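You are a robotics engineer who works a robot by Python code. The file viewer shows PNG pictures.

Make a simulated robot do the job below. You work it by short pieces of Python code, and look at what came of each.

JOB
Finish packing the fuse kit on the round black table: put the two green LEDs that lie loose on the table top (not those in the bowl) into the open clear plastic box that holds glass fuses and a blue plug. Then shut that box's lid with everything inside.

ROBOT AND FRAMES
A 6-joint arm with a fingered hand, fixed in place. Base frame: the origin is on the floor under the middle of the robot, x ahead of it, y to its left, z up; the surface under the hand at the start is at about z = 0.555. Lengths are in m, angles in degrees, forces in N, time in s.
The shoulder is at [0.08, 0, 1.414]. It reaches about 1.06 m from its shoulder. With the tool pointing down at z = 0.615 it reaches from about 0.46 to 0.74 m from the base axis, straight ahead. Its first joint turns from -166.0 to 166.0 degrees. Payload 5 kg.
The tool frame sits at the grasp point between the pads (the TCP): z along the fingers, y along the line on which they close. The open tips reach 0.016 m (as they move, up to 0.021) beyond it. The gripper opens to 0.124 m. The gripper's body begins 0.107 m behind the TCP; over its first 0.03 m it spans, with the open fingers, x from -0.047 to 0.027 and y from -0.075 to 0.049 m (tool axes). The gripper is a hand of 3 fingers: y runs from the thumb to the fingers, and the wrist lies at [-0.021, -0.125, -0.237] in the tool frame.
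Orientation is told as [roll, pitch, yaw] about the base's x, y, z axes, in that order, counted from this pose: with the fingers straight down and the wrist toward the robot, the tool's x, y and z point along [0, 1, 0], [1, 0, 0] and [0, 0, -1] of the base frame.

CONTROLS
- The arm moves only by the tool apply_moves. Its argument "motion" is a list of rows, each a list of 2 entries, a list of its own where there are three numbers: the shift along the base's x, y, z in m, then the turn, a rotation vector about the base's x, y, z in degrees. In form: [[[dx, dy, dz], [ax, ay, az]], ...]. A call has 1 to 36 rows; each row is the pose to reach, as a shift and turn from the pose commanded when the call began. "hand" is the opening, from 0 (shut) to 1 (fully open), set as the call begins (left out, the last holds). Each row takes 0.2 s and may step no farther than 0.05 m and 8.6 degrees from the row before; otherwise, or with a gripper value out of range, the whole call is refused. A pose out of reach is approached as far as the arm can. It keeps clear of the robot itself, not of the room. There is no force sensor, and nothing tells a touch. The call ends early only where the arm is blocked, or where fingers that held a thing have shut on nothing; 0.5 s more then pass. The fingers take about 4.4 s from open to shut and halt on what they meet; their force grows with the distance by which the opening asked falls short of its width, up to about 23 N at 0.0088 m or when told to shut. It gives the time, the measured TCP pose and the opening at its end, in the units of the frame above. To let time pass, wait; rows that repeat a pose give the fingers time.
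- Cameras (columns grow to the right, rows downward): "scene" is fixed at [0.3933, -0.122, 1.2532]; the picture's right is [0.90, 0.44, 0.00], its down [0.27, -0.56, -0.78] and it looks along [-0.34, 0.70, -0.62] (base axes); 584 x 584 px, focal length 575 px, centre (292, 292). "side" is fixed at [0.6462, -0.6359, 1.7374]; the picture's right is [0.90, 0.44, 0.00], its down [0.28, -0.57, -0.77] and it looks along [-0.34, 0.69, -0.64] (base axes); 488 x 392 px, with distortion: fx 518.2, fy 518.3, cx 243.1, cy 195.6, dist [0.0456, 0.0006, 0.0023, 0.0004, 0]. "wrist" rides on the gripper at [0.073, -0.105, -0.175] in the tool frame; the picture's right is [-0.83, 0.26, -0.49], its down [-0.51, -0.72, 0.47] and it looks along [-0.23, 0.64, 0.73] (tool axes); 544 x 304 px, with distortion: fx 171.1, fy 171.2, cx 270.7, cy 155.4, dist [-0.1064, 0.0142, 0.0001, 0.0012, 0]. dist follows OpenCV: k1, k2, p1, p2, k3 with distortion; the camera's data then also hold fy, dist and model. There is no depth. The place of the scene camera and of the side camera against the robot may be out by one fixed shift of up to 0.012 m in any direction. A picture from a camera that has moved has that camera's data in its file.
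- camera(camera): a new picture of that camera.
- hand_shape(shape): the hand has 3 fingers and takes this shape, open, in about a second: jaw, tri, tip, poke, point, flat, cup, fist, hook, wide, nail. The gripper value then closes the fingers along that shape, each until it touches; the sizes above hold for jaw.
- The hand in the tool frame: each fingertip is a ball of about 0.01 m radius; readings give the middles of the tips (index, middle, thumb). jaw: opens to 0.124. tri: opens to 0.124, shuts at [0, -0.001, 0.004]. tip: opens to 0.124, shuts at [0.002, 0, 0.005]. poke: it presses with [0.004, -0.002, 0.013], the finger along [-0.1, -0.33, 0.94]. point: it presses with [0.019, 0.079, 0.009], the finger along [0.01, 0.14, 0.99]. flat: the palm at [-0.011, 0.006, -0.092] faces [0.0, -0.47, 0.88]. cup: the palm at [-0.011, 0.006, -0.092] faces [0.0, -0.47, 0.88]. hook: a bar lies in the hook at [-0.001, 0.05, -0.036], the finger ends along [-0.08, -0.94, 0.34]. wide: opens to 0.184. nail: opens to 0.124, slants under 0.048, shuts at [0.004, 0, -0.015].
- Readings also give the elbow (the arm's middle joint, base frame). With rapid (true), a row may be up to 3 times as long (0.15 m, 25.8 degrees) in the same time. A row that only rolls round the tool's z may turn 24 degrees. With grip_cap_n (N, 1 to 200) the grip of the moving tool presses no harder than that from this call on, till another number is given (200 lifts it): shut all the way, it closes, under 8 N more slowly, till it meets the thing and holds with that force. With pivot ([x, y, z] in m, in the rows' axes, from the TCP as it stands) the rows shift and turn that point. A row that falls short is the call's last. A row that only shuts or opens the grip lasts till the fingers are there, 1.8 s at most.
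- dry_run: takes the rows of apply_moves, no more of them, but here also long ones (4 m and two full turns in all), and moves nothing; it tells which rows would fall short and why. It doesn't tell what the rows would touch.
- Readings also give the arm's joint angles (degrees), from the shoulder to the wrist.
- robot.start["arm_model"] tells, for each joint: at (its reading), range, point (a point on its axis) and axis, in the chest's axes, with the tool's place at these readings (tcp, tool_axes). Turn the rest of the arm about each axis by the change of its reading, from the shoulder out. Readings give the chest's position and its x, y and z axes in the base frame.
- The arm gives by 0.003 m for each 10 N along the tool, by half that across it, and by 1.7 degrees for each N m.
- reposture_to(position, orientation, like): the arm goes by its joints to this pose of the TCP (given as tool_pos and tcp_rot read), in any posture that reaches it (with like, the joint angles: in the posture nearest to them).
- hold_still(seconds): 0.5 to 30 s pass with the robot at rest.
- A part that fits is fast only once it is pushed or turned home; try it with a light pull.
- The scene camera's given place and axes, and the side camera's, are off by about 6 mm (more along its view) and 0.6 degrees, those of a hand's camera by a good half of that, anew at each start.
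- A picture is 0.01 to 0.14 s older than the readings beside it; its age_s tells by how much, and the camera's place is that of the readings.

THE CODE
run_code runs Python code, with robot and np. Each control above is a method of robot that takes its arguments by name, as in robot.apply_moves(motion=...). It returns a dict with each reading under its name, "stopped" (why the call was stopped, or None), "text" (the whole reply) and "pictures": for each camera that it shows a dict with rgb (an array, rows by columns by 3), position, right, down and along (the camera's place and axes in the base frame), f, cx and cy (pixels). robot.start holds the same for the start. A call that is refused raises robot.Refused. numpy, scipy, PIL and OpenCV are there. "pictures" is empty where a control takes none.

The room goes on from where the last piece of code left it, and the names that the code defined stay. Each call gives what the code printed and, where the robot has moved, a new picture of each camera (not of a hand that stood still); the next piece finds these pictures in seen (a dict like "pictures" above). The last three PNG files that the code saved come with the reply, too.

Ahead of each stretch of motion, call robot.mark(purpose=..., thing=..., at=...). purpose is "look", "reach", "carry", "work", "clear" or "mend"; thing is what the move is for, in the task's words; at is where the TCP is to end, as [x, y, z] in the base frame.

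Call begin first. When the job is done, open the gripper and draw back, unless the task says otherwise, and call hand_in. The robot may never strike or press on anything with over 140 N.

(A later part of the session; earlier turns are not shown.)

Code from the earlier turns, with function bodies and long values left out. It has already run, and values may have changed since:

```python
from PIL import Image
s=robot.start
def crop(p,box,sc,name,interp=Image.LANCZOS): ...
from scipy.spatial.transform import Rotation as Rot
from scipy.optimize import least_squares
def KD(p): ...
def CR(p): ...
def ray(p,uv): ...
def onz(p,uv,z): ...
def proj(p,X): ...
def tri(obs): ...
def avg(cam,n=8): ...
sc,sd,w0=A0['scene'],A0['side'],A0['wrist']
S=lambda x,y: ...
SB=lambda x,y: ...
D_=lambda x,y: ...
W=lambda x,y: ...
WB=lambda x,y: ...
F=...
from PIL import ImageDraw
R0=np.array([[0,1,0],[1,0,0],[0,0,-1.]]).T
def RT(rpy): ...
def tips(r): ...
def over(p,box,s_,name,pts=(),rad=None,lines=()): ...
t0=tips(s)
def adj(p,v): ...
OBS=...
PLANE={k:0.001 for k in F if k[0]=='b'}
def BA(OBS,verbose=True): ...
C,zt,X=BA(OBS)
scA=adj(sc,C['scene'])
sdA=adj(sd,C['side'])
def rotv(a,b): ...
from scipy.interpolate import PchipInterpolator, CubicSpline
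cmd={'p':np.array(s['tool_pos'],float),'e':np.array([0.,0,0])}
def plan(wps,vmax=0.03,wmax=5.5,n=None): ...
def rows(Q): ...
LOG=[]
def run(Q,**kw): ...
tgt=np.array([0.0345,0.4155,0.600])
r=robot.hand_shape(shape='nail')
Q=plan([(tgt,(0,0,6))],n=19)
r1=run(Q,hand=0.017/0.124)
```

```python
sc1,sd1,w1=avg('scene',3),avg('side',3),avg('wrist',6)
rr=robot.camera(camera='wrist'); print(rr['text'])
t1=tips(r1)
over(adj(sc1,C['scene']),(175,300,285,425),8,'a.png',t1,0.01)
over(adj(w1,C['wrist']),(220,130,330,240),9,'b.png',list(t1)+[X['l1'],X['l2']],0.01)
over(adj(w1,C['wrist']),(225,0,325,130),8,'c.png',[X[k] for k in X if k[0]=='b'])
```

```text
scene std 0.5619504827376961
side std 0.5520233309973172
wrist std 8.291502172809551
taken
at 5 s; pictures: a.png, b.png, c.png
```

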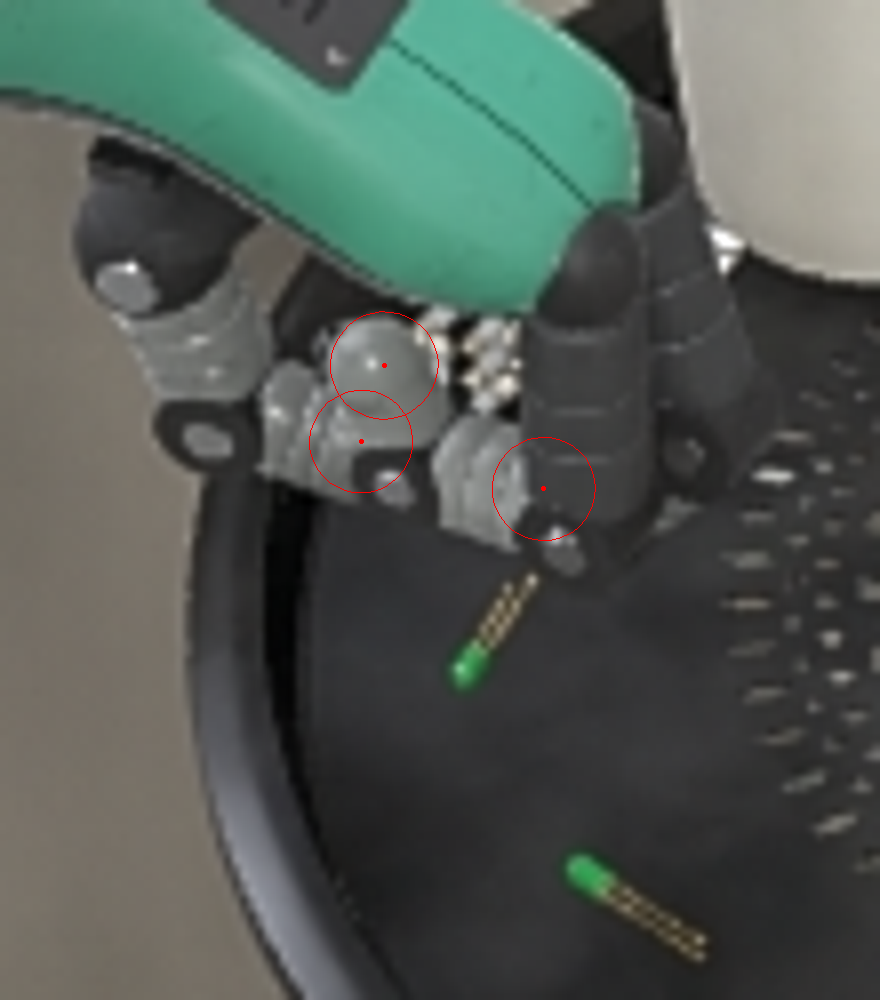

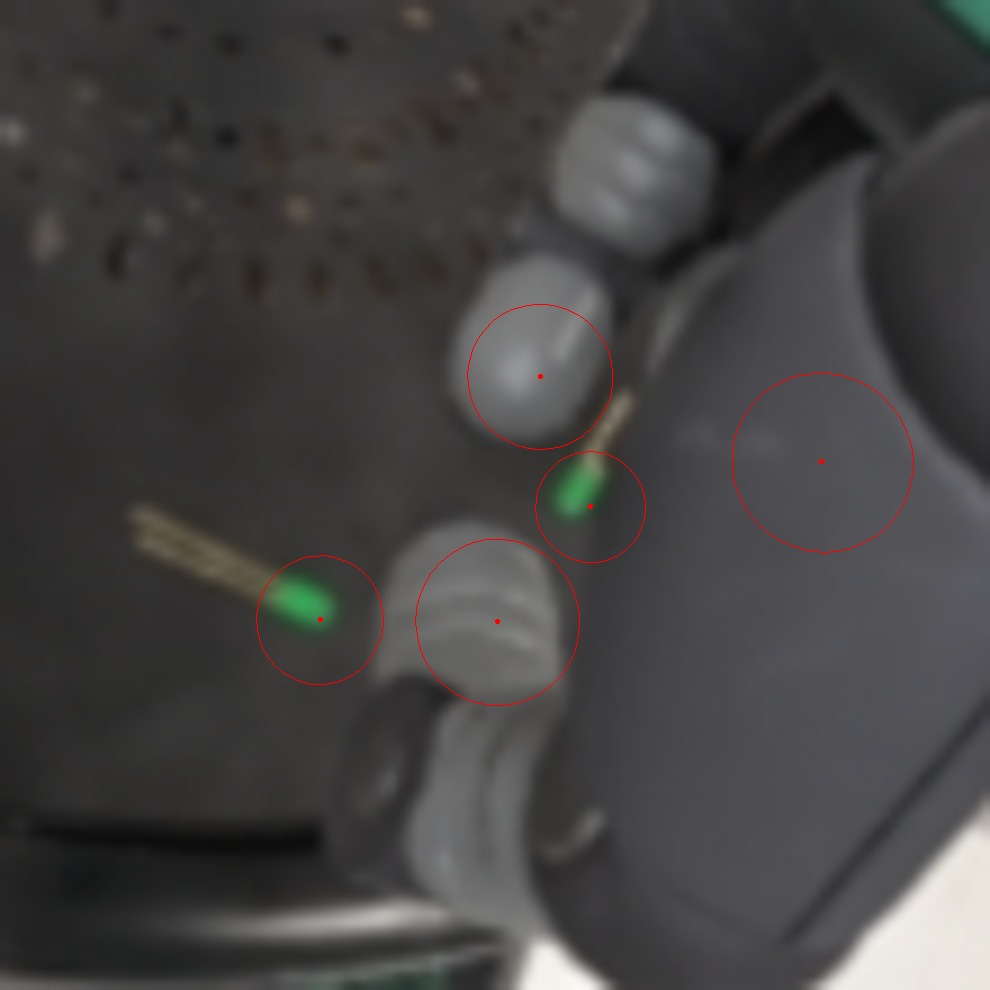

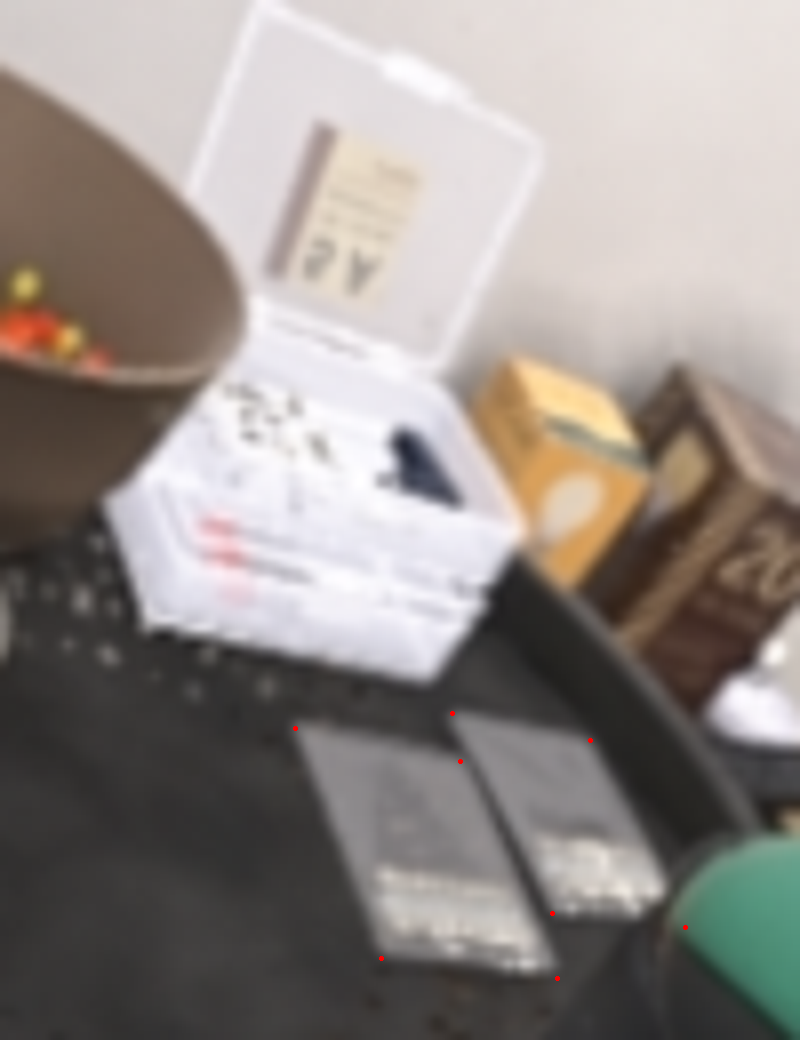

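```python
for w,r_ in [(w0,s),(w1,r1)]:
    R=RT(r_['tcp_rot']); print(R.T@(w['position']-r_['tool_pos']), Rot.from_matrix(R.T@CR(w)).as_rotvec(degrees=True))
import re,ast
def cmdtips():
    out=[]
    for e in np.arange(5)*0.0002:
        t=robot.dry_run(motion=[[[e,e,e],[0,0,0]]])['text']; out.append(np.array(ast.literal_eval(t.split('(base frame): ')[1].split('\n')[0]))-e)
    return np.mean(out,0)
ct=cmdtips(); print(ct, ct-t1, ct-(cmd['p']+np.array(r1['fingertips'])@RT(cmd['e']).T))
def green(p,uv,r=7):
    x0,y0=int(uv[0])-r,int(uv[1])-r; a=p['rgb'][y0:y0+2*r+1,x0:x0+2*r+1].astype(float)
    g=a[...,1]-np.maximum(a[...,0],a[...,2]); g=np.clip(g-0.3*g.max(),0,0.4*g.max()); yy,xx=np.mgrid[:g.shape[0],:g.shape[1]]
    return np.array([x0+.5+(g*xx).sum()/g.sum(),y0+.5+(g*yy).sum()/g.sum()])
OBS=[o for o in OBS if not(isinstance(o[2],str) and o[2] in('l1','l2'))]
for c,p in [('scene',sc),('side',sd),('wrist',w1)]:
    for n in('l1','l2'):
        uv=green(p,proj(adj(p,C[c]),X[n])); print(c,n,uv); OBS.append((c,p,n,uv,.4))
V=lambda x,y:np.array([225+x/8,y/8])
for n,uv,sg in [('b1a',V(380,955),.6),('b1b',V(294,722),.6),('b1c',V(458,750),.6),('b1d',V(560,972),.6),('b2a',V(555,912),.6),('b2b',V(450,711),.6),('b2c',V(590,733),.6),('lidB',V(541,146),1.),('latch',V(425,78),1.),('plugtip',V(403,432),1.2)]:
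    OBS.append(('wrist',w1,n,uv,sg))
OBS+=[('scene',sc,t1[1],np.array([175+381/8,300+368/8]),.8),('wrist',w1,t1[0],np.array([220+524/9,130+370/9]),.8),('wrist',w1,t1[2],np.array([220+472/9,130+606/9]),1.)]
C,zt,X=BA(OBS); scA=adj(sc,C['scene']); sdA=adj(sd,C['side']); w1A=adj(w1,C['wrist']); w0A=adj(w0,C['wrist'])
print('legs1',onz(scA,(240.5,372.2),zt+.001),onz(w1A,(220+135/9,130+524/9),zt+.001),'legs2',onz(scA,(263,418.5),zt+.001))
```

```text
[ 0.074  -0.105  -0.1738] [-31.8222  49.0005 143.9639]
[ 0.0745 -0.106  -0.1752] [-31.6414  48.7642 144.2418]
[[0.0536 0.4224 0.6134]
 [0.0338 0.4022 0.6564]
 [0.016  0.4164 0.6164]] [[-0.0005  0.0011 -0.0016]
 [ 0.0002  0.0009 -0.0001]
 [-0.0008  0.0015 -0.001 ]] [[ 0.0016  0.0001 -0.0017]
 [ 0.0022  0.0001 -0.0002]
 [ 0.0013  0.0007 -0.0011]]
scene l1 [233.7497 383.1402]
scene l2 [248.7337 409.4539]
side l1 [214.6674 242.3079]
side l2 [222.4877 254.4277]
wrist l1 [253.6595 196.9558]
wrist l2 [284.2083 184.4913]
  res wrist sp1 [-0.126  -2.1282]
{'scene': array([ 0.0076, -0.0002,  0.0045,  0.4424,  0.2128,  0.1427]), 'side': array([-0.0001, -0.0028,  0.0029,  0.4892,  0.1078, -0.2458]), 'wrist': array([ 0.0031,  0.0019,  0.0006, -0.038 , -0.1086,  0.0234])} 
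zt 0.556665558238451 0.0012243436280842711
b1a [0.2018 0.4573 0.5578] [0.0013 0.0014 0.0013]
b1b [0.2607 0.5122 0.5578] [0.0015 0.0016 0.0013]
b1c [0.3018 0.4696 0.5576] [0.0016 0.0017 0.0014]
b1d [0.2432 0.4128 0.5578] [0.0014 0.0015 0.0013]
b2a [0.2665 0.4222 0.558 ] [0.0014 0.0016 0.0014]
b2b [0.3215 0.48   0.5575] [0.0016 0.0017 0.0014]
b2c [0.3658 0.4374 0.5578] [0.0017 0.0019 0.0014]
b2d [0.3089 0.3816 0.5576] [0.0016 0.0017 0.0014]
cup [0.1528 0.5947 0.5907] [0.0021 0.003  0.0034]
l1 [0.0347 0.42   0.5592] [0.001  0.0009 0.0013]
l2 [0.0833 0.383  0.5591] [0.0011 0.001  0.0012]
latch [0.3717 0.5901 0.6804] [0.0022 0.0026 0.0021]
lidA [0.3392 0.6301 0.6769] [0.0022 0.0036 0.0031]
lidB [0.411  0.5601 0.6767] [0.0022 0.0027 0.0021]
plugelb [0.3549 0.5203 0.5962] [0.0022 0.0037 0.0038]
plugtip [0.377  0.5448 0.5947] [0.0023 0.0028 0.0026]
sp1 [0.0082 0.6493 0.6527] [0.0026 0.0026 0.0034]
sp2 [0.0961 0.727  0.6352] [0.0023 0.0031 0.0036]
legs1 [0.0316 0.4469 0.5577] [0.0309 0.4492 0.5577] legs2 [0.1108 0.3776 0.5577]
at 5 s; pictures: scene, wrist, side
```

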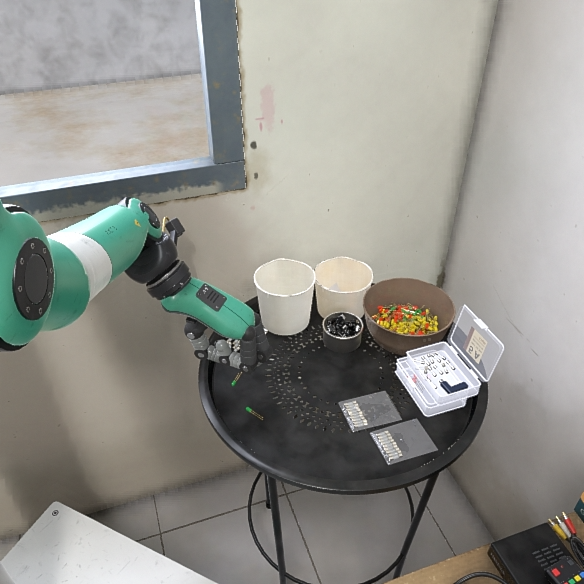

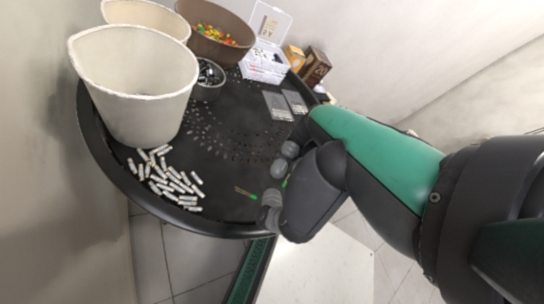

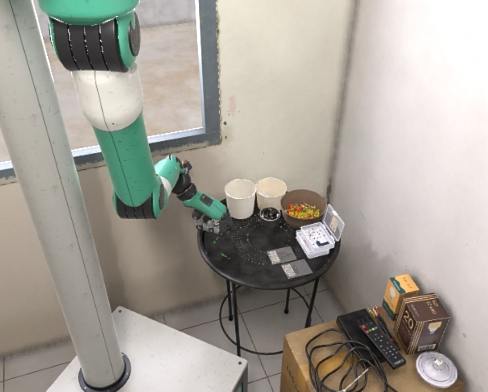

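```python
cmd['p']=np.array([0.0362,0.4156,0.5996])
g1=np.array([0.0359,0.4173,0.5500])
robot.mark(purpose='reach',thing='first loose green LED',at=list(g1))
r2=run(plan([(g1,(0,0,6))],n=8))
sc2,w2=avg('scene',2),avg('wrist',5)
t2=tips(r2)
over(adj(sc2,C['scene']),(180,320,290,430),8,'a.png',list(t2)+[X['l1']])
over(adj(w2,C['wrist']),(235,140,315,220),12,'b.png',list(t2)+[X['l1']])
```

```text
clock: 7.3
tool_pos: [0.0345, 0.421, 0.5592]
tcp_rot: [0.3, 2.1, 6.7]
gripper_width: 0.0158
shape: nail
fingertips: [[0.0049, 0.0181, -0.0151], [-0.013, -0.0043, -0.0566], [0.0004, -0.0172, -0.0187]]
joint angles: [-112.3, 10.2, 0.0, 51.3, -34.8, -75.0, 119.1]
elbow: [0.0382, 0.1041, 1.0133]
joints allow a turn about the tool's z of: [30.0, -70.0]
chest position: [-0.0011, -0.0002, 1.4136]
chest axes: [[1.0, 0.0004, 0.0], [-0.0004, 1.0, 0.0006], [0.0, -0.0006, 1.0]]
cmd {'p': array([0.0359, 0.4173, 0.55  ]), 'e': array([0., 0., 6.])} 
tips [[0.0525 0.428  0.5737]
 [0.0338 0.4075 0.6159]
 [0.0181 0.4194 0.5785]]
scene std 0.42029070494777004
wrist std 4.208049753223382
at 7 s; pictures: scene, wrist, side, a.png, b.png
```

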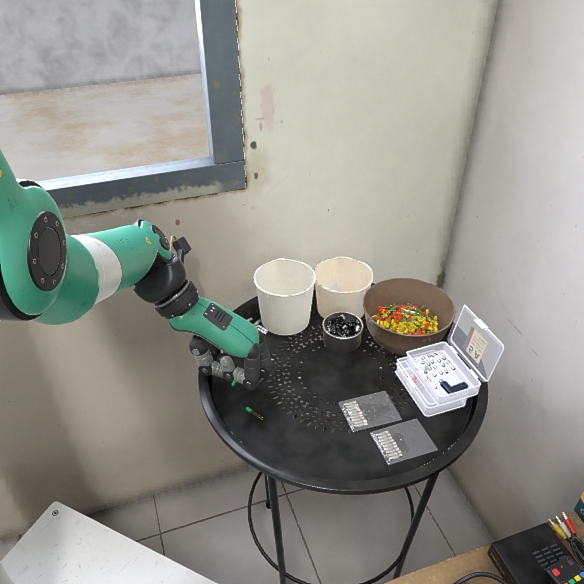

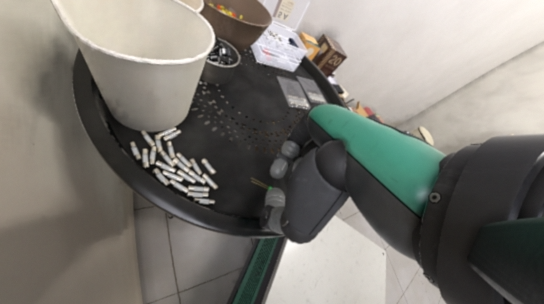

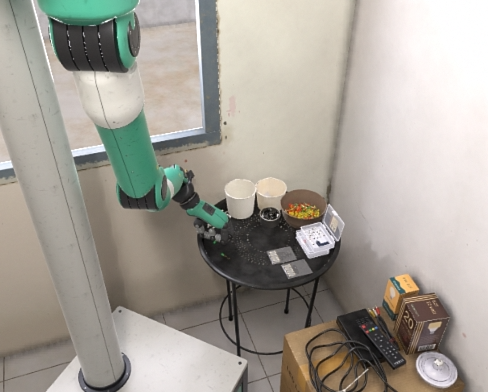

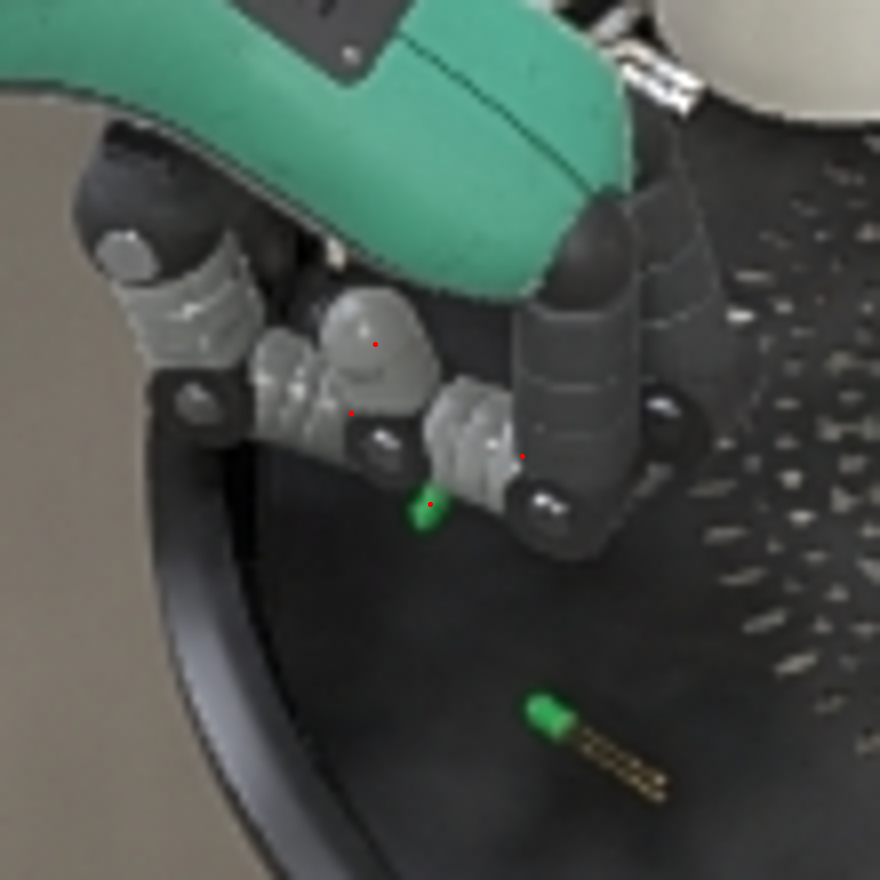

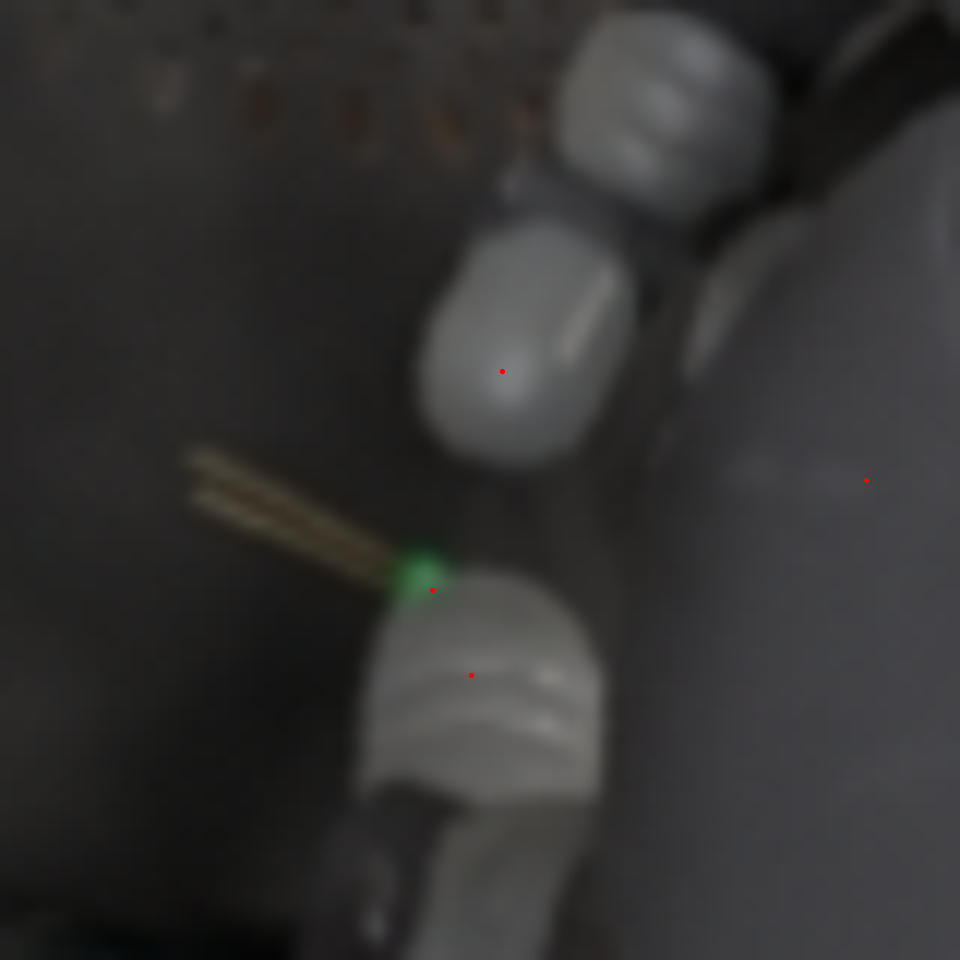

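```python
def gam(p,g=0.55):
    q=dict(p); q['rgb']=(255*(p['rgb']/255.)**g).astype(np.uint8); return q
over(gam(sc),(190,280,500,500),4,'a.png')
over(gam(w1),(60,40,340,260),4.5,'b.png')
over(gam(w2),(180,130,330,260),8,'c.png')
```

```text
at 7 s; pictures: a.png, b.png, c.png
```

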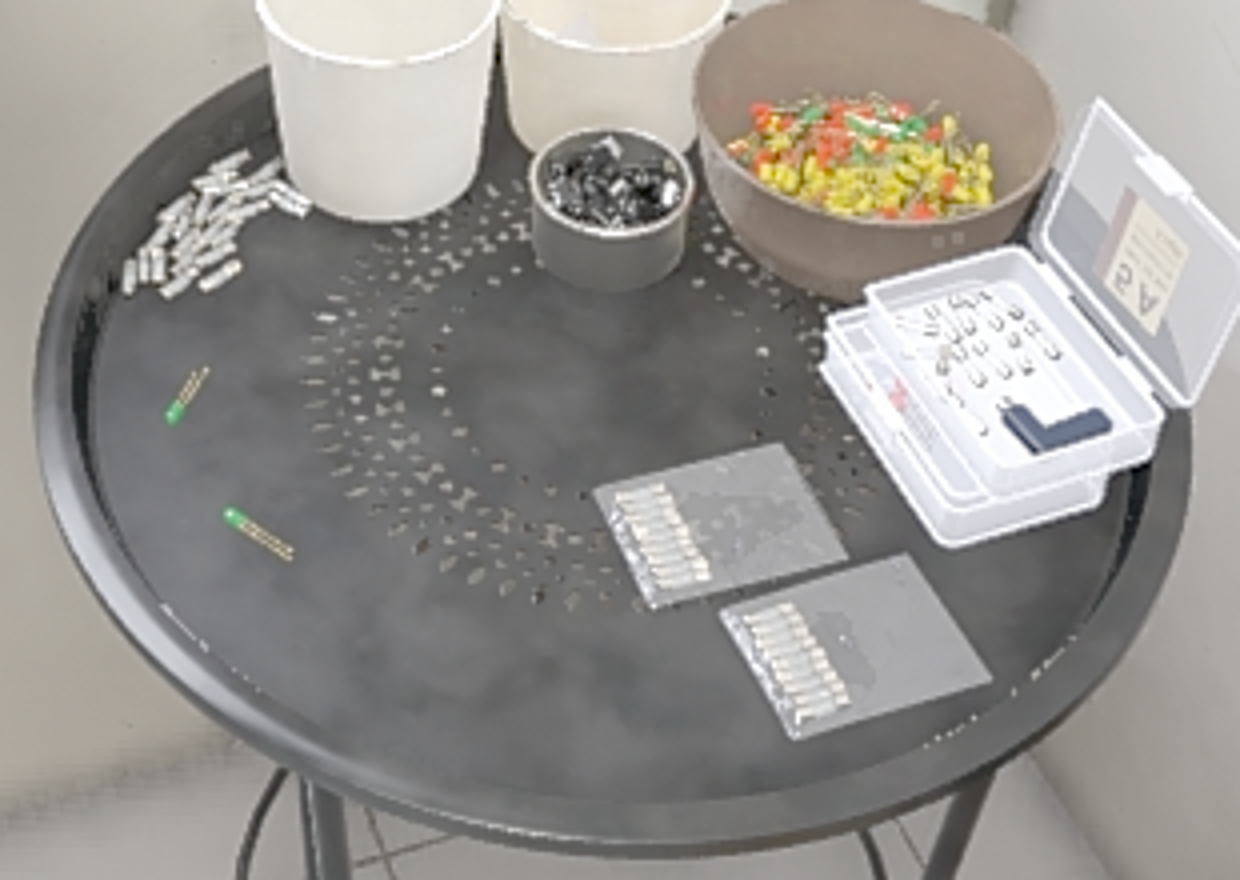

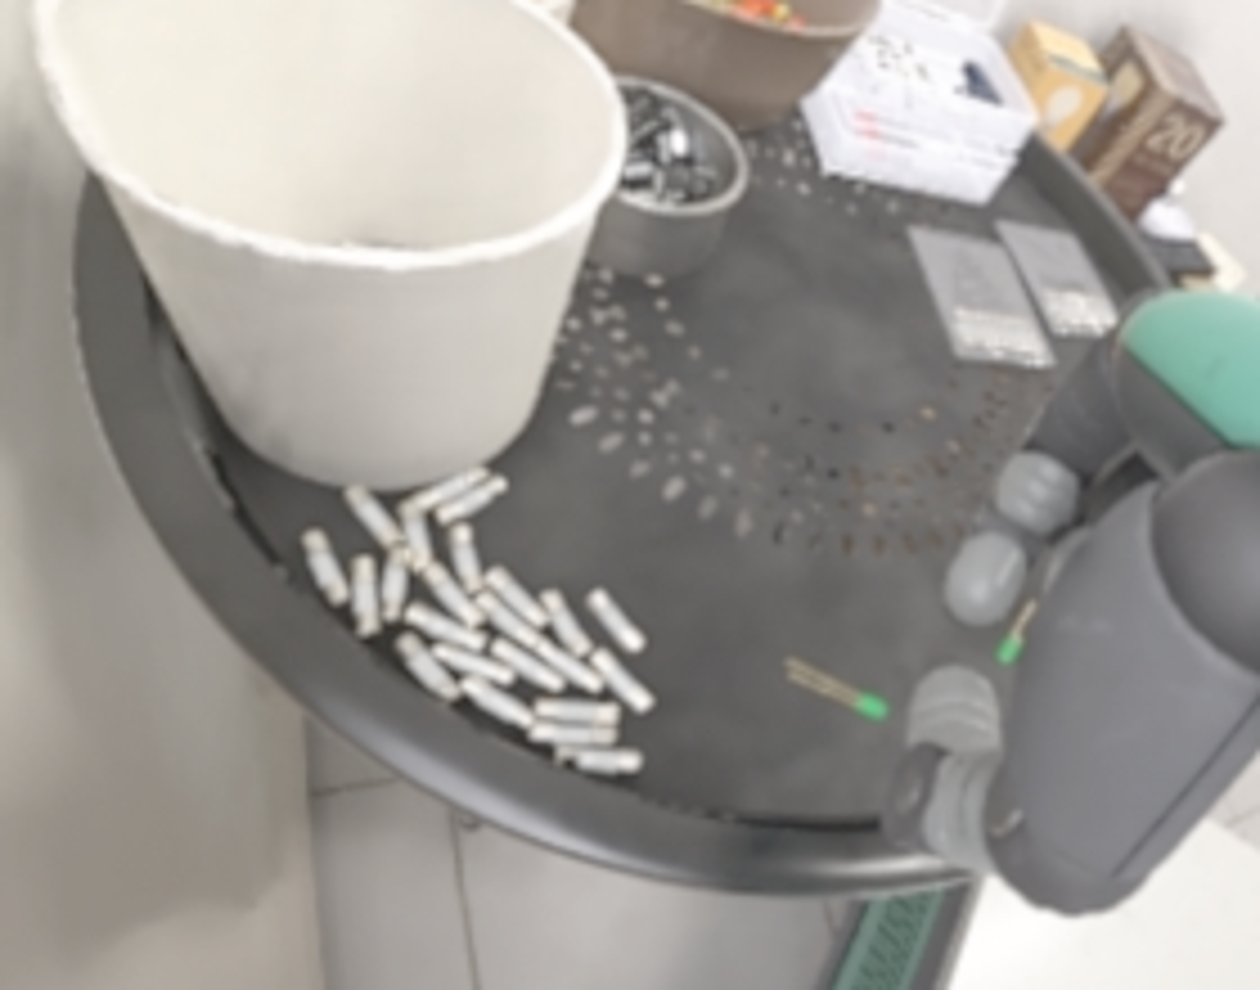

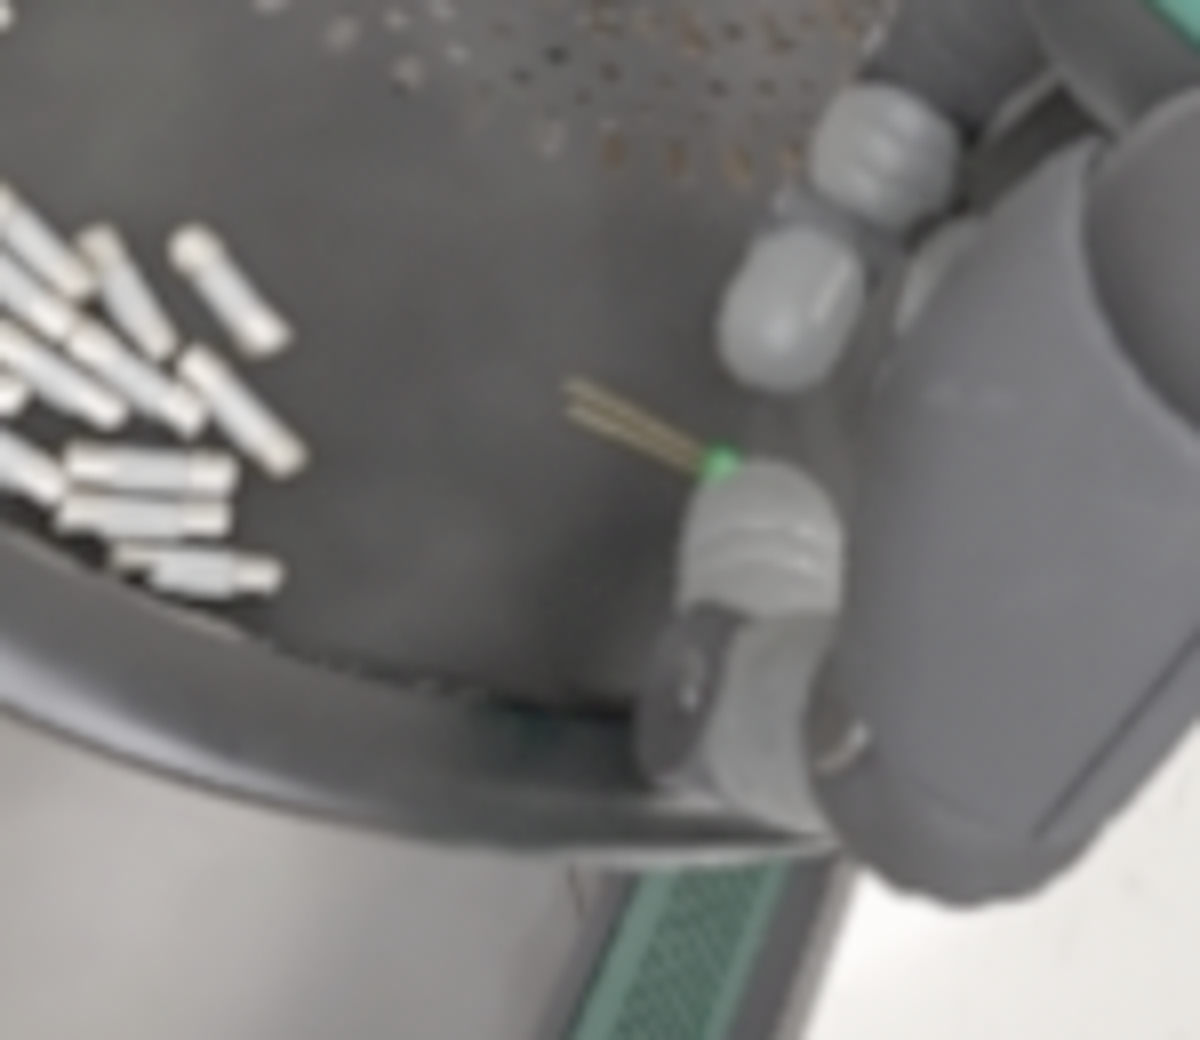

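```python
so_=[(190+x/4,280+y/4) for x,y in [(268,64),(160,140),(80,235),(35,370),(50,490),(110,610),(240,735),(400,820),(640,860),(850,830),(1000,765),(1120,660),(1180,550),(1194,450)]]
wo_=[(60+x/4.5,40+y/4.5) for x,y in [(90,180),(73,290),(100,430),(180,590),(305,712),(460,812),(640,872),(820,897),(960,885),(1050,145),(1130,230),(1170,285)]]
si_=[(190+x/4,280+y/4) for x,y in [(100,310),(93,400),(100,490),(130,560),(1110,580),(1146,490)]]
wi_=[(60+x/4.5,40+y/4.5) for x,y in [(230,500),(280,570),(560,765),(660,803),(740,820),(860,825)]]
th=np.linspace(0,2*np.pi,4000)
RY=[ray(scA,u) for u in so_]+[ray(w1A,u) for u in wo_]
def rs(x):
    c=np.c_[x[0]+x[2]*np.cos(th),x[1]+x[2]*np.sin(th),np.full_like(th,x[3])]
    return [np.linalg.norm(np.cross(c-o,d),axis=1).min()-0.004 for o,d in RY]
f_=least_squares(lambda x:[np.linalg.norm((o+d*(x[3]-o[2])/d[2])[:2]-x[:2])-x[2] for o,d in RY],[.19,.52,.24,.57]);print(f_.x,f_.fun)
f2=least_squares(rs,f_.x-[0,0,.006,0],diff_step=1e-4);print(f2.x,f2.fun); rim=f2.x
print([round(np.linalg.norm(onz(scA,u,zt)[:2]-rim[:2]),4) for u in si_],[round(np.linalg.norm(onz(w1A,u,zt)[:2]-rim[:2]),4) for u in wi_])
for n in('l1','l2'): v=X[n][:2]-rim[:2];print(n,np.linalg.norm(v),np.degrees(np.arctan2(v[1],v[0])))
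def ontool(p,uv,r_,xt):
    o,d=ray(p,uv);R=RT(r_['tcp_rot']);o=R.T@(o-r_['tool_pos']);d=R.T@d;return o+d*(xt-o[0])/d[0]
for xt in(-.015,-.01,-.005):
    print(xt,[ontool(scA,(175+a/8,300+b/8),r1,xt) for a,b in[(209,440),(127,287),(685,455)]])
for xt in(.008,.012,.016): print(ontool(w1A,(220+378/9,130+778/9),r1,xt))
k=ontool(scA,(180+200/8,320+403/8),r2,-.012);kb=r2['tool_pos']+RT(r2['tcp_rot'])@k;print(k,kb,np.linalg.norm(kb[:2]-rim[:2]))
print('open',[ontool(scA,(205+a/8,130+b/8),s,-.012) for a,b in[(202,290),(258,83)]])
```

```text
[0.1817 0.5191 0.2337 0.5722] [ 0.0027 -0.0006 -0.0009 -0.0009 -0.0018 -0.0013 -0.0001  0.0025  0.0021  0.0004 -0.0003 -0.0009 -0.0007 -0.0009 -0.0004  0.0002  0.0002  0.0015  0.0004
  0.0003 -0.0011 -0.0007  0.0001 -0.0009  0.0004  0.0009]
[0.1814 0.5202 0.2294 0.5702] [ 0.0018 -0.0002 -0.0002 -0.     -0.0012 -0.001  -0.0002  0.0017  0.0013 -0.     -0.0004 -0.0005 -0.0001 -0.0001 -0.0006 -0.0001 -0.0001  0.0012  0.0001
  0.0001 -0.0011 -0.0004  0.0008 -0.0007  0.0001  0.0005]
[np.float64(0.2156), np.float64(0.2109), np.float64(0.2125), np.float64(0.2121), np.float64(0.2134), np.float64(0.218)] [np.float64(0.2147), np.float64(0.2143), np.float64(0.2117), np.float64(0.2126), np.float64(0.2128), np.float64(0.2128)]
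l1 0.17762701333876496 -145.681653770744
l2 0.16865956121020353 -125.56351114011424
-0.015 [array([-0.015 , -0.0424, -0.0276]), array([-0.015 , -0.0558, -0.0631]), array([-0.015 ,  0.0577, -0.0574])]
-0.01 [array([-0.01  , -0.0456, -0.022 ]), array([-0.01  , -0.0591, -0.0578]), array([-0.01  ,  0.0554, -0.052 ])]
-0.005 [array([-0.005 , -0.0487, -0.0163]), array([-0.005 , -0.0624, -0.0525]), array([-0.005 ,  0.0531, -0.0466])]
[ 0.008  -0.0442 -0.0171]
[ 0.012  -0.0481 -0.0272]
[ 0.016  -0.0521 -0.0373]
[-0.012  -0.0443 -0.0238] [-0.0072  0.4039  0.5845] 0.22158242628021088
open [array([-0.012 , -0.0619, -0.0242]), array([-0.012 , -0.0477, -0.0657])]
at 7 s; pictures: none, as the robot has not moved
```

```python
print([onz(scA,u,zt+.003) for u in[(248.7,347),(231,353.5),(222.5,353.5)]])
def knuck(p,e):
    R=RT(e);a=np.linspace(0,2*np.pi,60)
    pts=np.vstack([np.c_[np.full_like(a,x),-.046+.011*np.cos(a),-.023+.011*np.sin(a)] for x in(-.012,.011)])@R.T+p
    rr=np.linalg.norm(pts[:,:2]-rim[:2],axis=1);return rr.max(),pts[rr.argmax(),2]
for yaw in(6,-20,-25,-30,-35,-40):
    e=(0,0,yaw);p=X['l1']-RT(e)@[.003,-.003,0];p[2]=.550
    print(yaw,p,knuck(p,e),robot.dry_run(motion=rows([np.r_[p,e]]))['text'].split('\n')[0])
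for yaw in(79,90,100,110,120):
    e=(0,0,yaw);p=X['l2']-RT(e)@[.004,-.003,0];p[2]=.550
    print(yaw,p,knuck(p,e),robot.dry_run(motion=rows([np.r_[p,e]]))['text'].split('\n')[0])
for n,yaw in(('l1',170),('l1',186),('l2',-101)):
    e=(0,0,yaw);p=X[n]-RT(e)@[.004,0,0];p[2]=.550
    print(n,yaw,robot.dry_run(motion=rows([np.r_[p,e]]))['text'].split('\n')[0])
```

```text
[array([0.0155, 0.5037, 0.5597]), array([-0.0039,  0.4764,  0.5597]), array([-0.017 ,  0.4701,  0.5597])]
6 [0.038  0.4174 0.55  ] (np.float64(0.23259737912578582), np.float64(0.5724145560767361)) every row is in reach
-20 [0.0365 0.4162 0.55  ] (np.float64(0.22406556457526788), np.float64(0.5724145560767361)) every row is in reach
-25 [0.0361 0.4161 0.55  ] (np.float64(0.2214938726910811), np.float64(0.5724145560767361)) every row is in reach
-30 [0.0358 0.416  0.55  ] (np.float64(0.21864203238440882), np.float64(0.5724145560767361)) would fall short: row 1 (row 1: the arm is stretched; short by 0.001 m and 5.0 degrees; no clear posture reaches the last pose from here; it does with the tool turned by [15.0, 26.0, 0.0] degrees about the base axes)
-35 [0.0354 0.4159 0.55  ] (np.float64(0.21552108503434622), np.float64(0.5724145560767361)) would fall short: row 1 (row 1: the arm is stretched; short by 0.002 m and 9.0 degrees; no clear posture reaches the last pose from here; it does with the tool turned by [17.0, 25.0, 0.0] degrees about the base axes)
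-40 [0.0351 0.4158 0.55  ] (np.float64(0.2121434592845412), np.float64(0.5724145560767361)) would fall short: row 1 (row 1: the arm is stretched; short by 0.001 m and 16.0 degrees; no clear posture reaches the last pose from here; it does with the tool turned by [19.0, 23.0, 0.0] degrees about the base axes)
79 [0.0878 0.3852 0.55  ] (np.float64(0.2212530740914388), np.float64(0.5724145560767361)) every row is in reach
90 [0.0873 0.386  0.55  ] (np.float64(0.21816498554899053), np.float64(0.5724145560767361)) every row is in reach
100 [0.0867 0.3866 0.55  ] (np.float64(0.21411324782217245), np.float64(0.5724145560767361)) every row is in reach
110 [0.086  0.3872 0.55  ] (np.float64(0.20893635654310916), np.float64(0.5724145560767361)) every row is in reach
120 [0.0853 0.3876 0.55  ] (np.float64(0.20271225918707123), np.float64(0.5724145560767361)) every row is in reach
l1 170 every row is in reach
l1 186 would fall short: row 1 (row 1: the arm is stretched; short by 0.007 m and 151.0 degrees; another posture of the arm reaches the last pose)
l2 -101 would fall short: row 1 (row 1: the arm is stretched; short by 0.032 m and 64.0 degrees; no clear posture reaches the last pose from here; it does with the tool turned by [29.0, -6.0, 0.0] degrees about the base axes)
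at 7 s; pictures: scene, wrist, side
```

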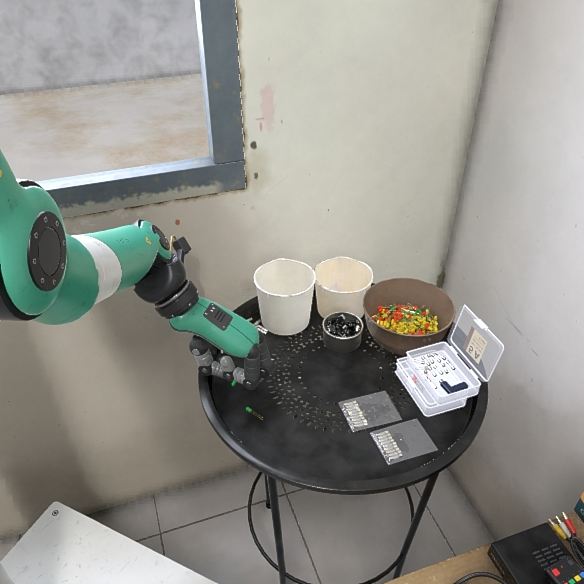

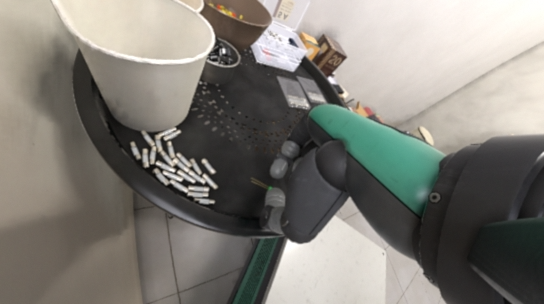

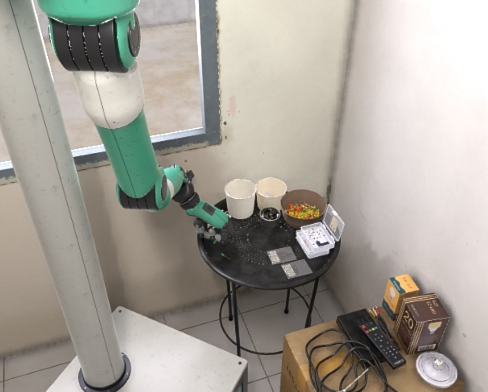

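```python
st_=[(190+x/4,280+y/4) for x,y in [(72,400),(78,320),(87,500),(400,765),(640,803),(800,790),(1130,562),(1151,480),(185,628),(1050,665),(950,735)]]
RY2=[ray(scA,u) for u in st_]+[ray(w1A,u) for u in wi_]
f3=least_squares(lambda x:[np.linalg.norm((o+d*(x[3]-o[2])/d[2])[:2]-x[:2])-x[2] for o,d in RY2],[.19,.52,.22,.57]);print(f3.x,f3.fun)
f4=least_squares(lambda x:[np.linalg.norm((o+d*(x[1]-o[2])/d[2])[:2]-rim[:2])-x[0] for o,d in RY2],[.22,.57]);print(f4.x,f4.fun)
# centre of hole pattern
hp=np.array([onz(scA,(190+x/4,280+y/4),zt)[:2] for x,y in[(438,391),(440,348),(446,329),(492,282),(515,270),(458,433),(497,469),(548,491),(762,351),(768,390),(760,329),(699,283)]])
print(least_squares(lambda x:np.linalg.norm(hp-x[:2],axis=1)-x[2],[.18,.52,.07]).x)
AM=s['arm_model'];q0=np.array(AM['at']);AP=np.array(AM['point']);AX=np.array(AM['axis']);CH=np.array([0,0.0003,1.4136]);LIM=np.array(AM['range'])
def fk(q):
    R=np.eye(3);t=np.zeros(3);pts=[]
    for i in range(7):
        pts.append(R@AP[i]+t+CH)
        if i==2: continue
        Ri=Rot.from_rotvec(AX[i]/np.linalg.norm(AX[i])*np.radians(q[i]-q0[i])).as_matrix()
        t=t+R@(AP[i]-Ri@AP[i]);R=R@Ri
    return R@AM['tcp']+t+CH,R@np.array(AM['tool_axes']).T,np.array(pts)
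def ik(p,e,qi):
    def r(x):
        P,R,_=fk(np.insert(x,2,0));return np.r_[(P-p)*5,Rot.from_matrix(R@RT(e).T).as_rotvec()]
    o=least_squares(r,np.delete(np.array(qi,float),2));q=np.insert(o.x,2,0);return q.round(1),round(float(np.abs(o.fun).max()),4),fk(q)[2][3]
for e in[(0,0,6),(0,0,-25),(0,0,-35),(0,0,-45),(0,0,90),(0,0,140),(0,0,160),(0,0,170)]:
    print(e,ik(np.array([.036,.416,.55]),e,r2['joint angles']))
over(gam(sc),(190,330,330,490),7,'a.png');over(gam(w0),(140,200,310,290),7,'b.png');over(gam(w2),(270,40,350,120),10,'c.png')
```

```text
[0.1821 0.5176 0.2172 0.5775] [-0.0003 -0.0001  0.0027  0.0012 -0.0008  0.0002  0.0008 -0.0006 -0.0007 -0.0002 -0.0003  0.0004  0.0009 -0.0004 -0.0001 -0.0005 -0.002 ]
[0.2173 0.5742] [ 0.0006  0.0009  0.0034  0.0015 -0.0005  0.0005  0.0014  0.0001 -0.0001  0.0002 -0.     -0.0014 -0.0009 -0.0016 -0.0009 -0.001  -0.002 ]
[0.1813 0.519  0.0694]
(0, 0, 6) (array([-113.5,   12. ,    0. ,   46. ,  -36.6,  -74.4,  122.9]), 0.0, array([0.0302, 0.1148, 1.0161]))
(0, 0, -25) (array([-110.3,   31.9,    0. ,   11.6,  -26.2,  -73.2,  149.6]), 0.0026, array([-0.0076,  0.2375,  1.0825]))
(0, 0, -35) (array([-108.5,   32.6,    0. ,   11.6,  -21.5,  -74.8,  154.7]), 0.0227, array([-0.0014,  0.2442,  1.0858]))
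(0, 0, -45) (array([-106.5,   33.3,    0. ,   11.6,  -16.9,  -75.9,  159.8]), 0.0432, array([0.0058, 0.2503, 1.0887]))
(0, 0, 90) (array([-94.4,  -7.3,   0. ,  68.9,  -6.4, -24.9,   9.3]), 0.0, array([ 0.0811, -0.0129,  0.9971]))
(0, 0, 140) (array([-79.5,   2.2,   0. ,  58.8,  43.4, -49.7, -86.1]), 0.0, array([0.0901, 0.0546, 1.0006]))
(0, 0, 160) (array([ -78.4,    9.3,    0. ,   49.8,   42.9,  -60.9, -103.8]), 0.0, array([0.1013, 0.1041, 1.0107]))
(0, 0, 170) (array([ -78.7,   13.4,    0. ,   44. ,   41.5,  -65.2, -112. ]), 0.0, array([0.1064, 0.1324, 1.0193]))
at 7 s; pictures: a.png, b.png, c.png
```

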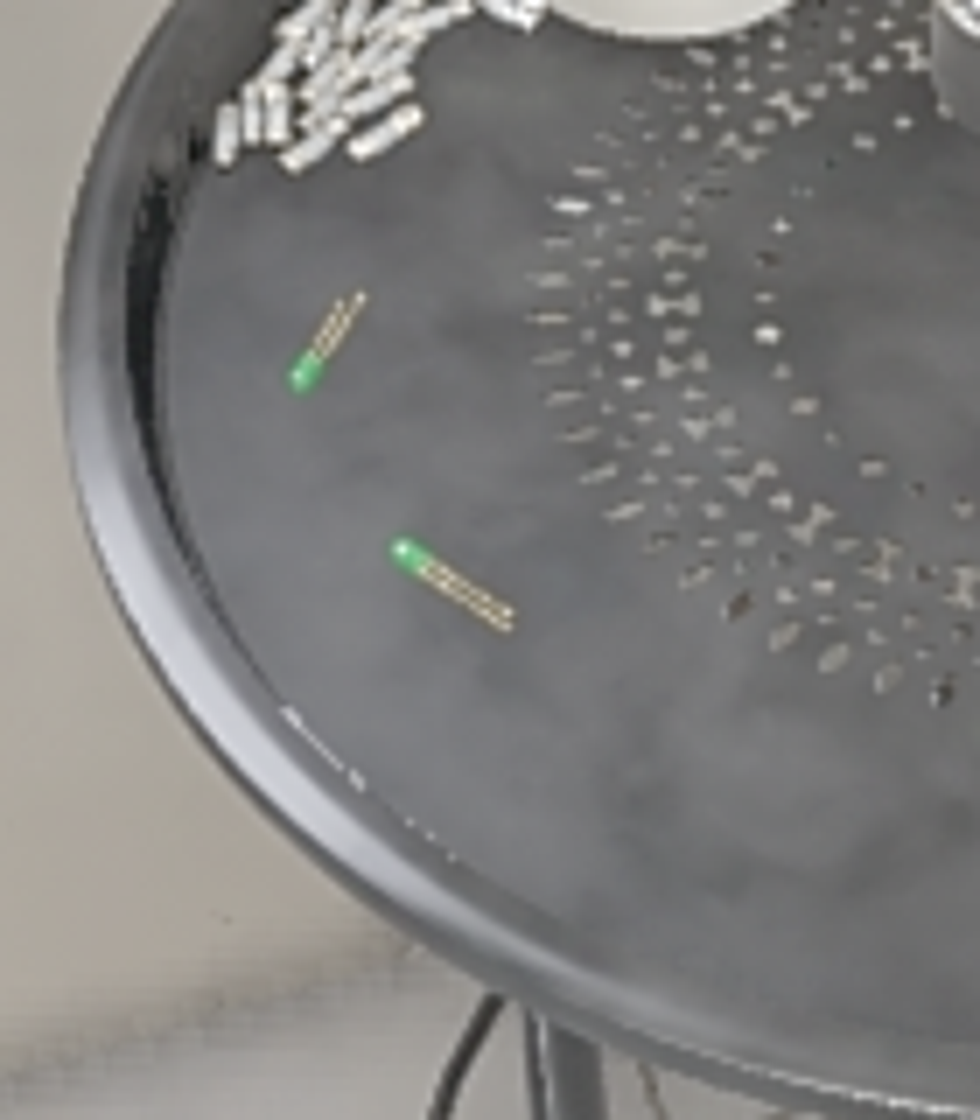

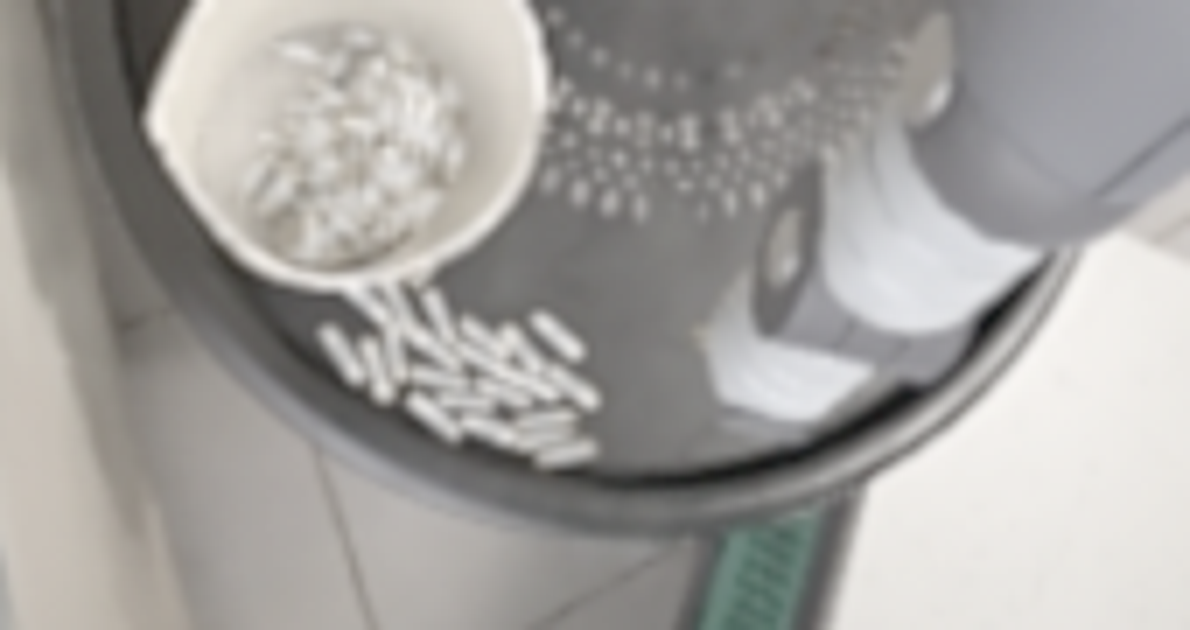

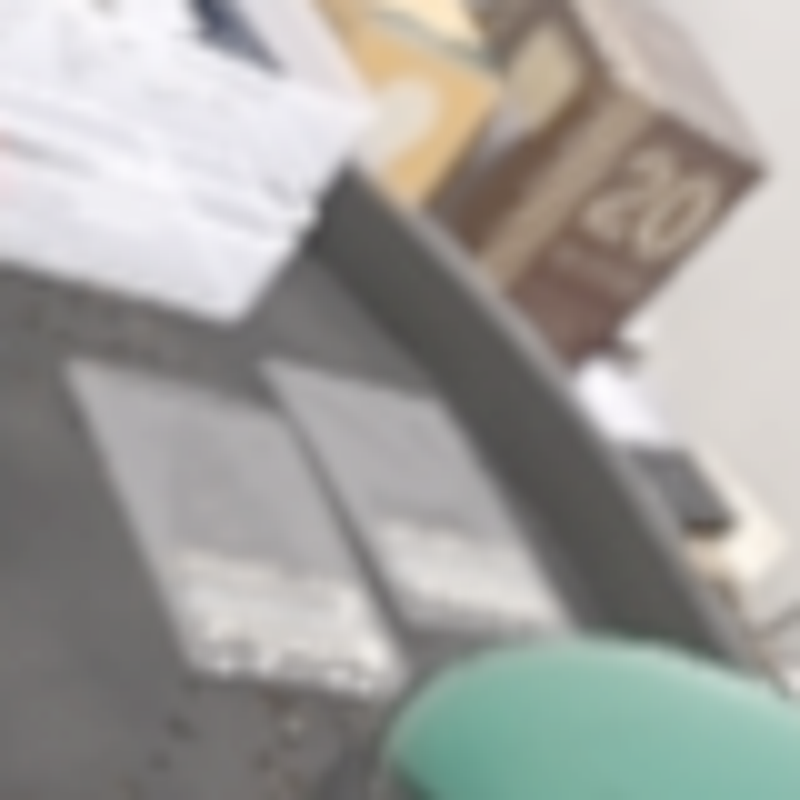

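```python
e2=(0,0,100);g2=X['l2']-RT(e2)@[.003,-.004,0];g2[2]=.5505;print(g2,knuck(g2,e2))
Q=plan([((0.038,0.417,0.580),(0,0,8)),((0.062,0.402,0.590),(0,0,54)),((g2[0],g2[1],0.580),(0,0,98)),((g2[0],g2[1],0.568),e2)],n=24)
dr=robot.dry_run(motion=rows(Q))['text'];print(dr,np.abs(np.diff(Q[:,5])).max())
if dr.startswith('every'):
    robot.mark(purpose='mend',thing='loose green LED nearer the robot, with the thumb clear of the table rim',at=[float(g2[0]),float(g2[1]),0.568])
    r3=run(Q)
    sc3,w3=avg('scene',2),avg('wrist',5);t3=tips(r3)
    over(gam(adj(sc3,C['scene']),.7),(200,330,330,470),7,'a.png',list(t3)+[X['l1'],X['l2']])
    over(gam(adj(w3,C['wrist']),.7),(200,140,330,260),8,'b.png',list(t3)+[X['l1'],X['l2']],lines=[np.c_[rim[0]+.217*np.cos(th),rim[1]+.217*np.sin(th),0*th+.575][2000:3200]])
```

```text
[0.0856 0.3875 0.5505] (np.float64(0.21390934004503293), np.float64(0.572914556076736))
every row is in reach
fingertips at the last pose, as now bent (base frame): [[0.078, 0.404, 0.582], [0.099, 0.386, 0.625], [0.089, 0.37, 0.586]] 6.990217188091307
clock: 12.4
tool_pos: [0.0862, 0.3863, 0.5666]
tcp_rot: [0.1, -0.1, 100.0]
gripper_width: 0.018
shape: nail
fingertips: [[0.0056, 0.0194, -0.0138], [-0.013, -0.0043, -0.0566], [0.0034, -0.0194, -0.0167]]
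joint angles: [-79.8, -11.5, 0.0, 76.0, 23.6, -31.3, -36.8]
elbow: [0.0709, -0.0414, 0.9991]
joints allow a turn about the tool's z of: [0.0, -120.0]
chest position: [0.0003, 0.0013, 1.4139]
chest axes: [[1.0, 0.0004, 0.0], [-0.0004, 1.0, 0.0], [0.0, 0.0, 1.0]]
cmd {'p': array([0.0856, 0.3875, 0.568 ]), 'e': array([  0.,   0., 100.])} 
tips [[0.0773 0.4044 0.5804]
 [0.0999 0.3842 0.6232]
 [0.0863 0.3666 0.5833]]
scene std 0.4194863404641271
wrist std 8.788674855728452
at 12 s; pictures: scene, wrist, side, a.png, b.png
```

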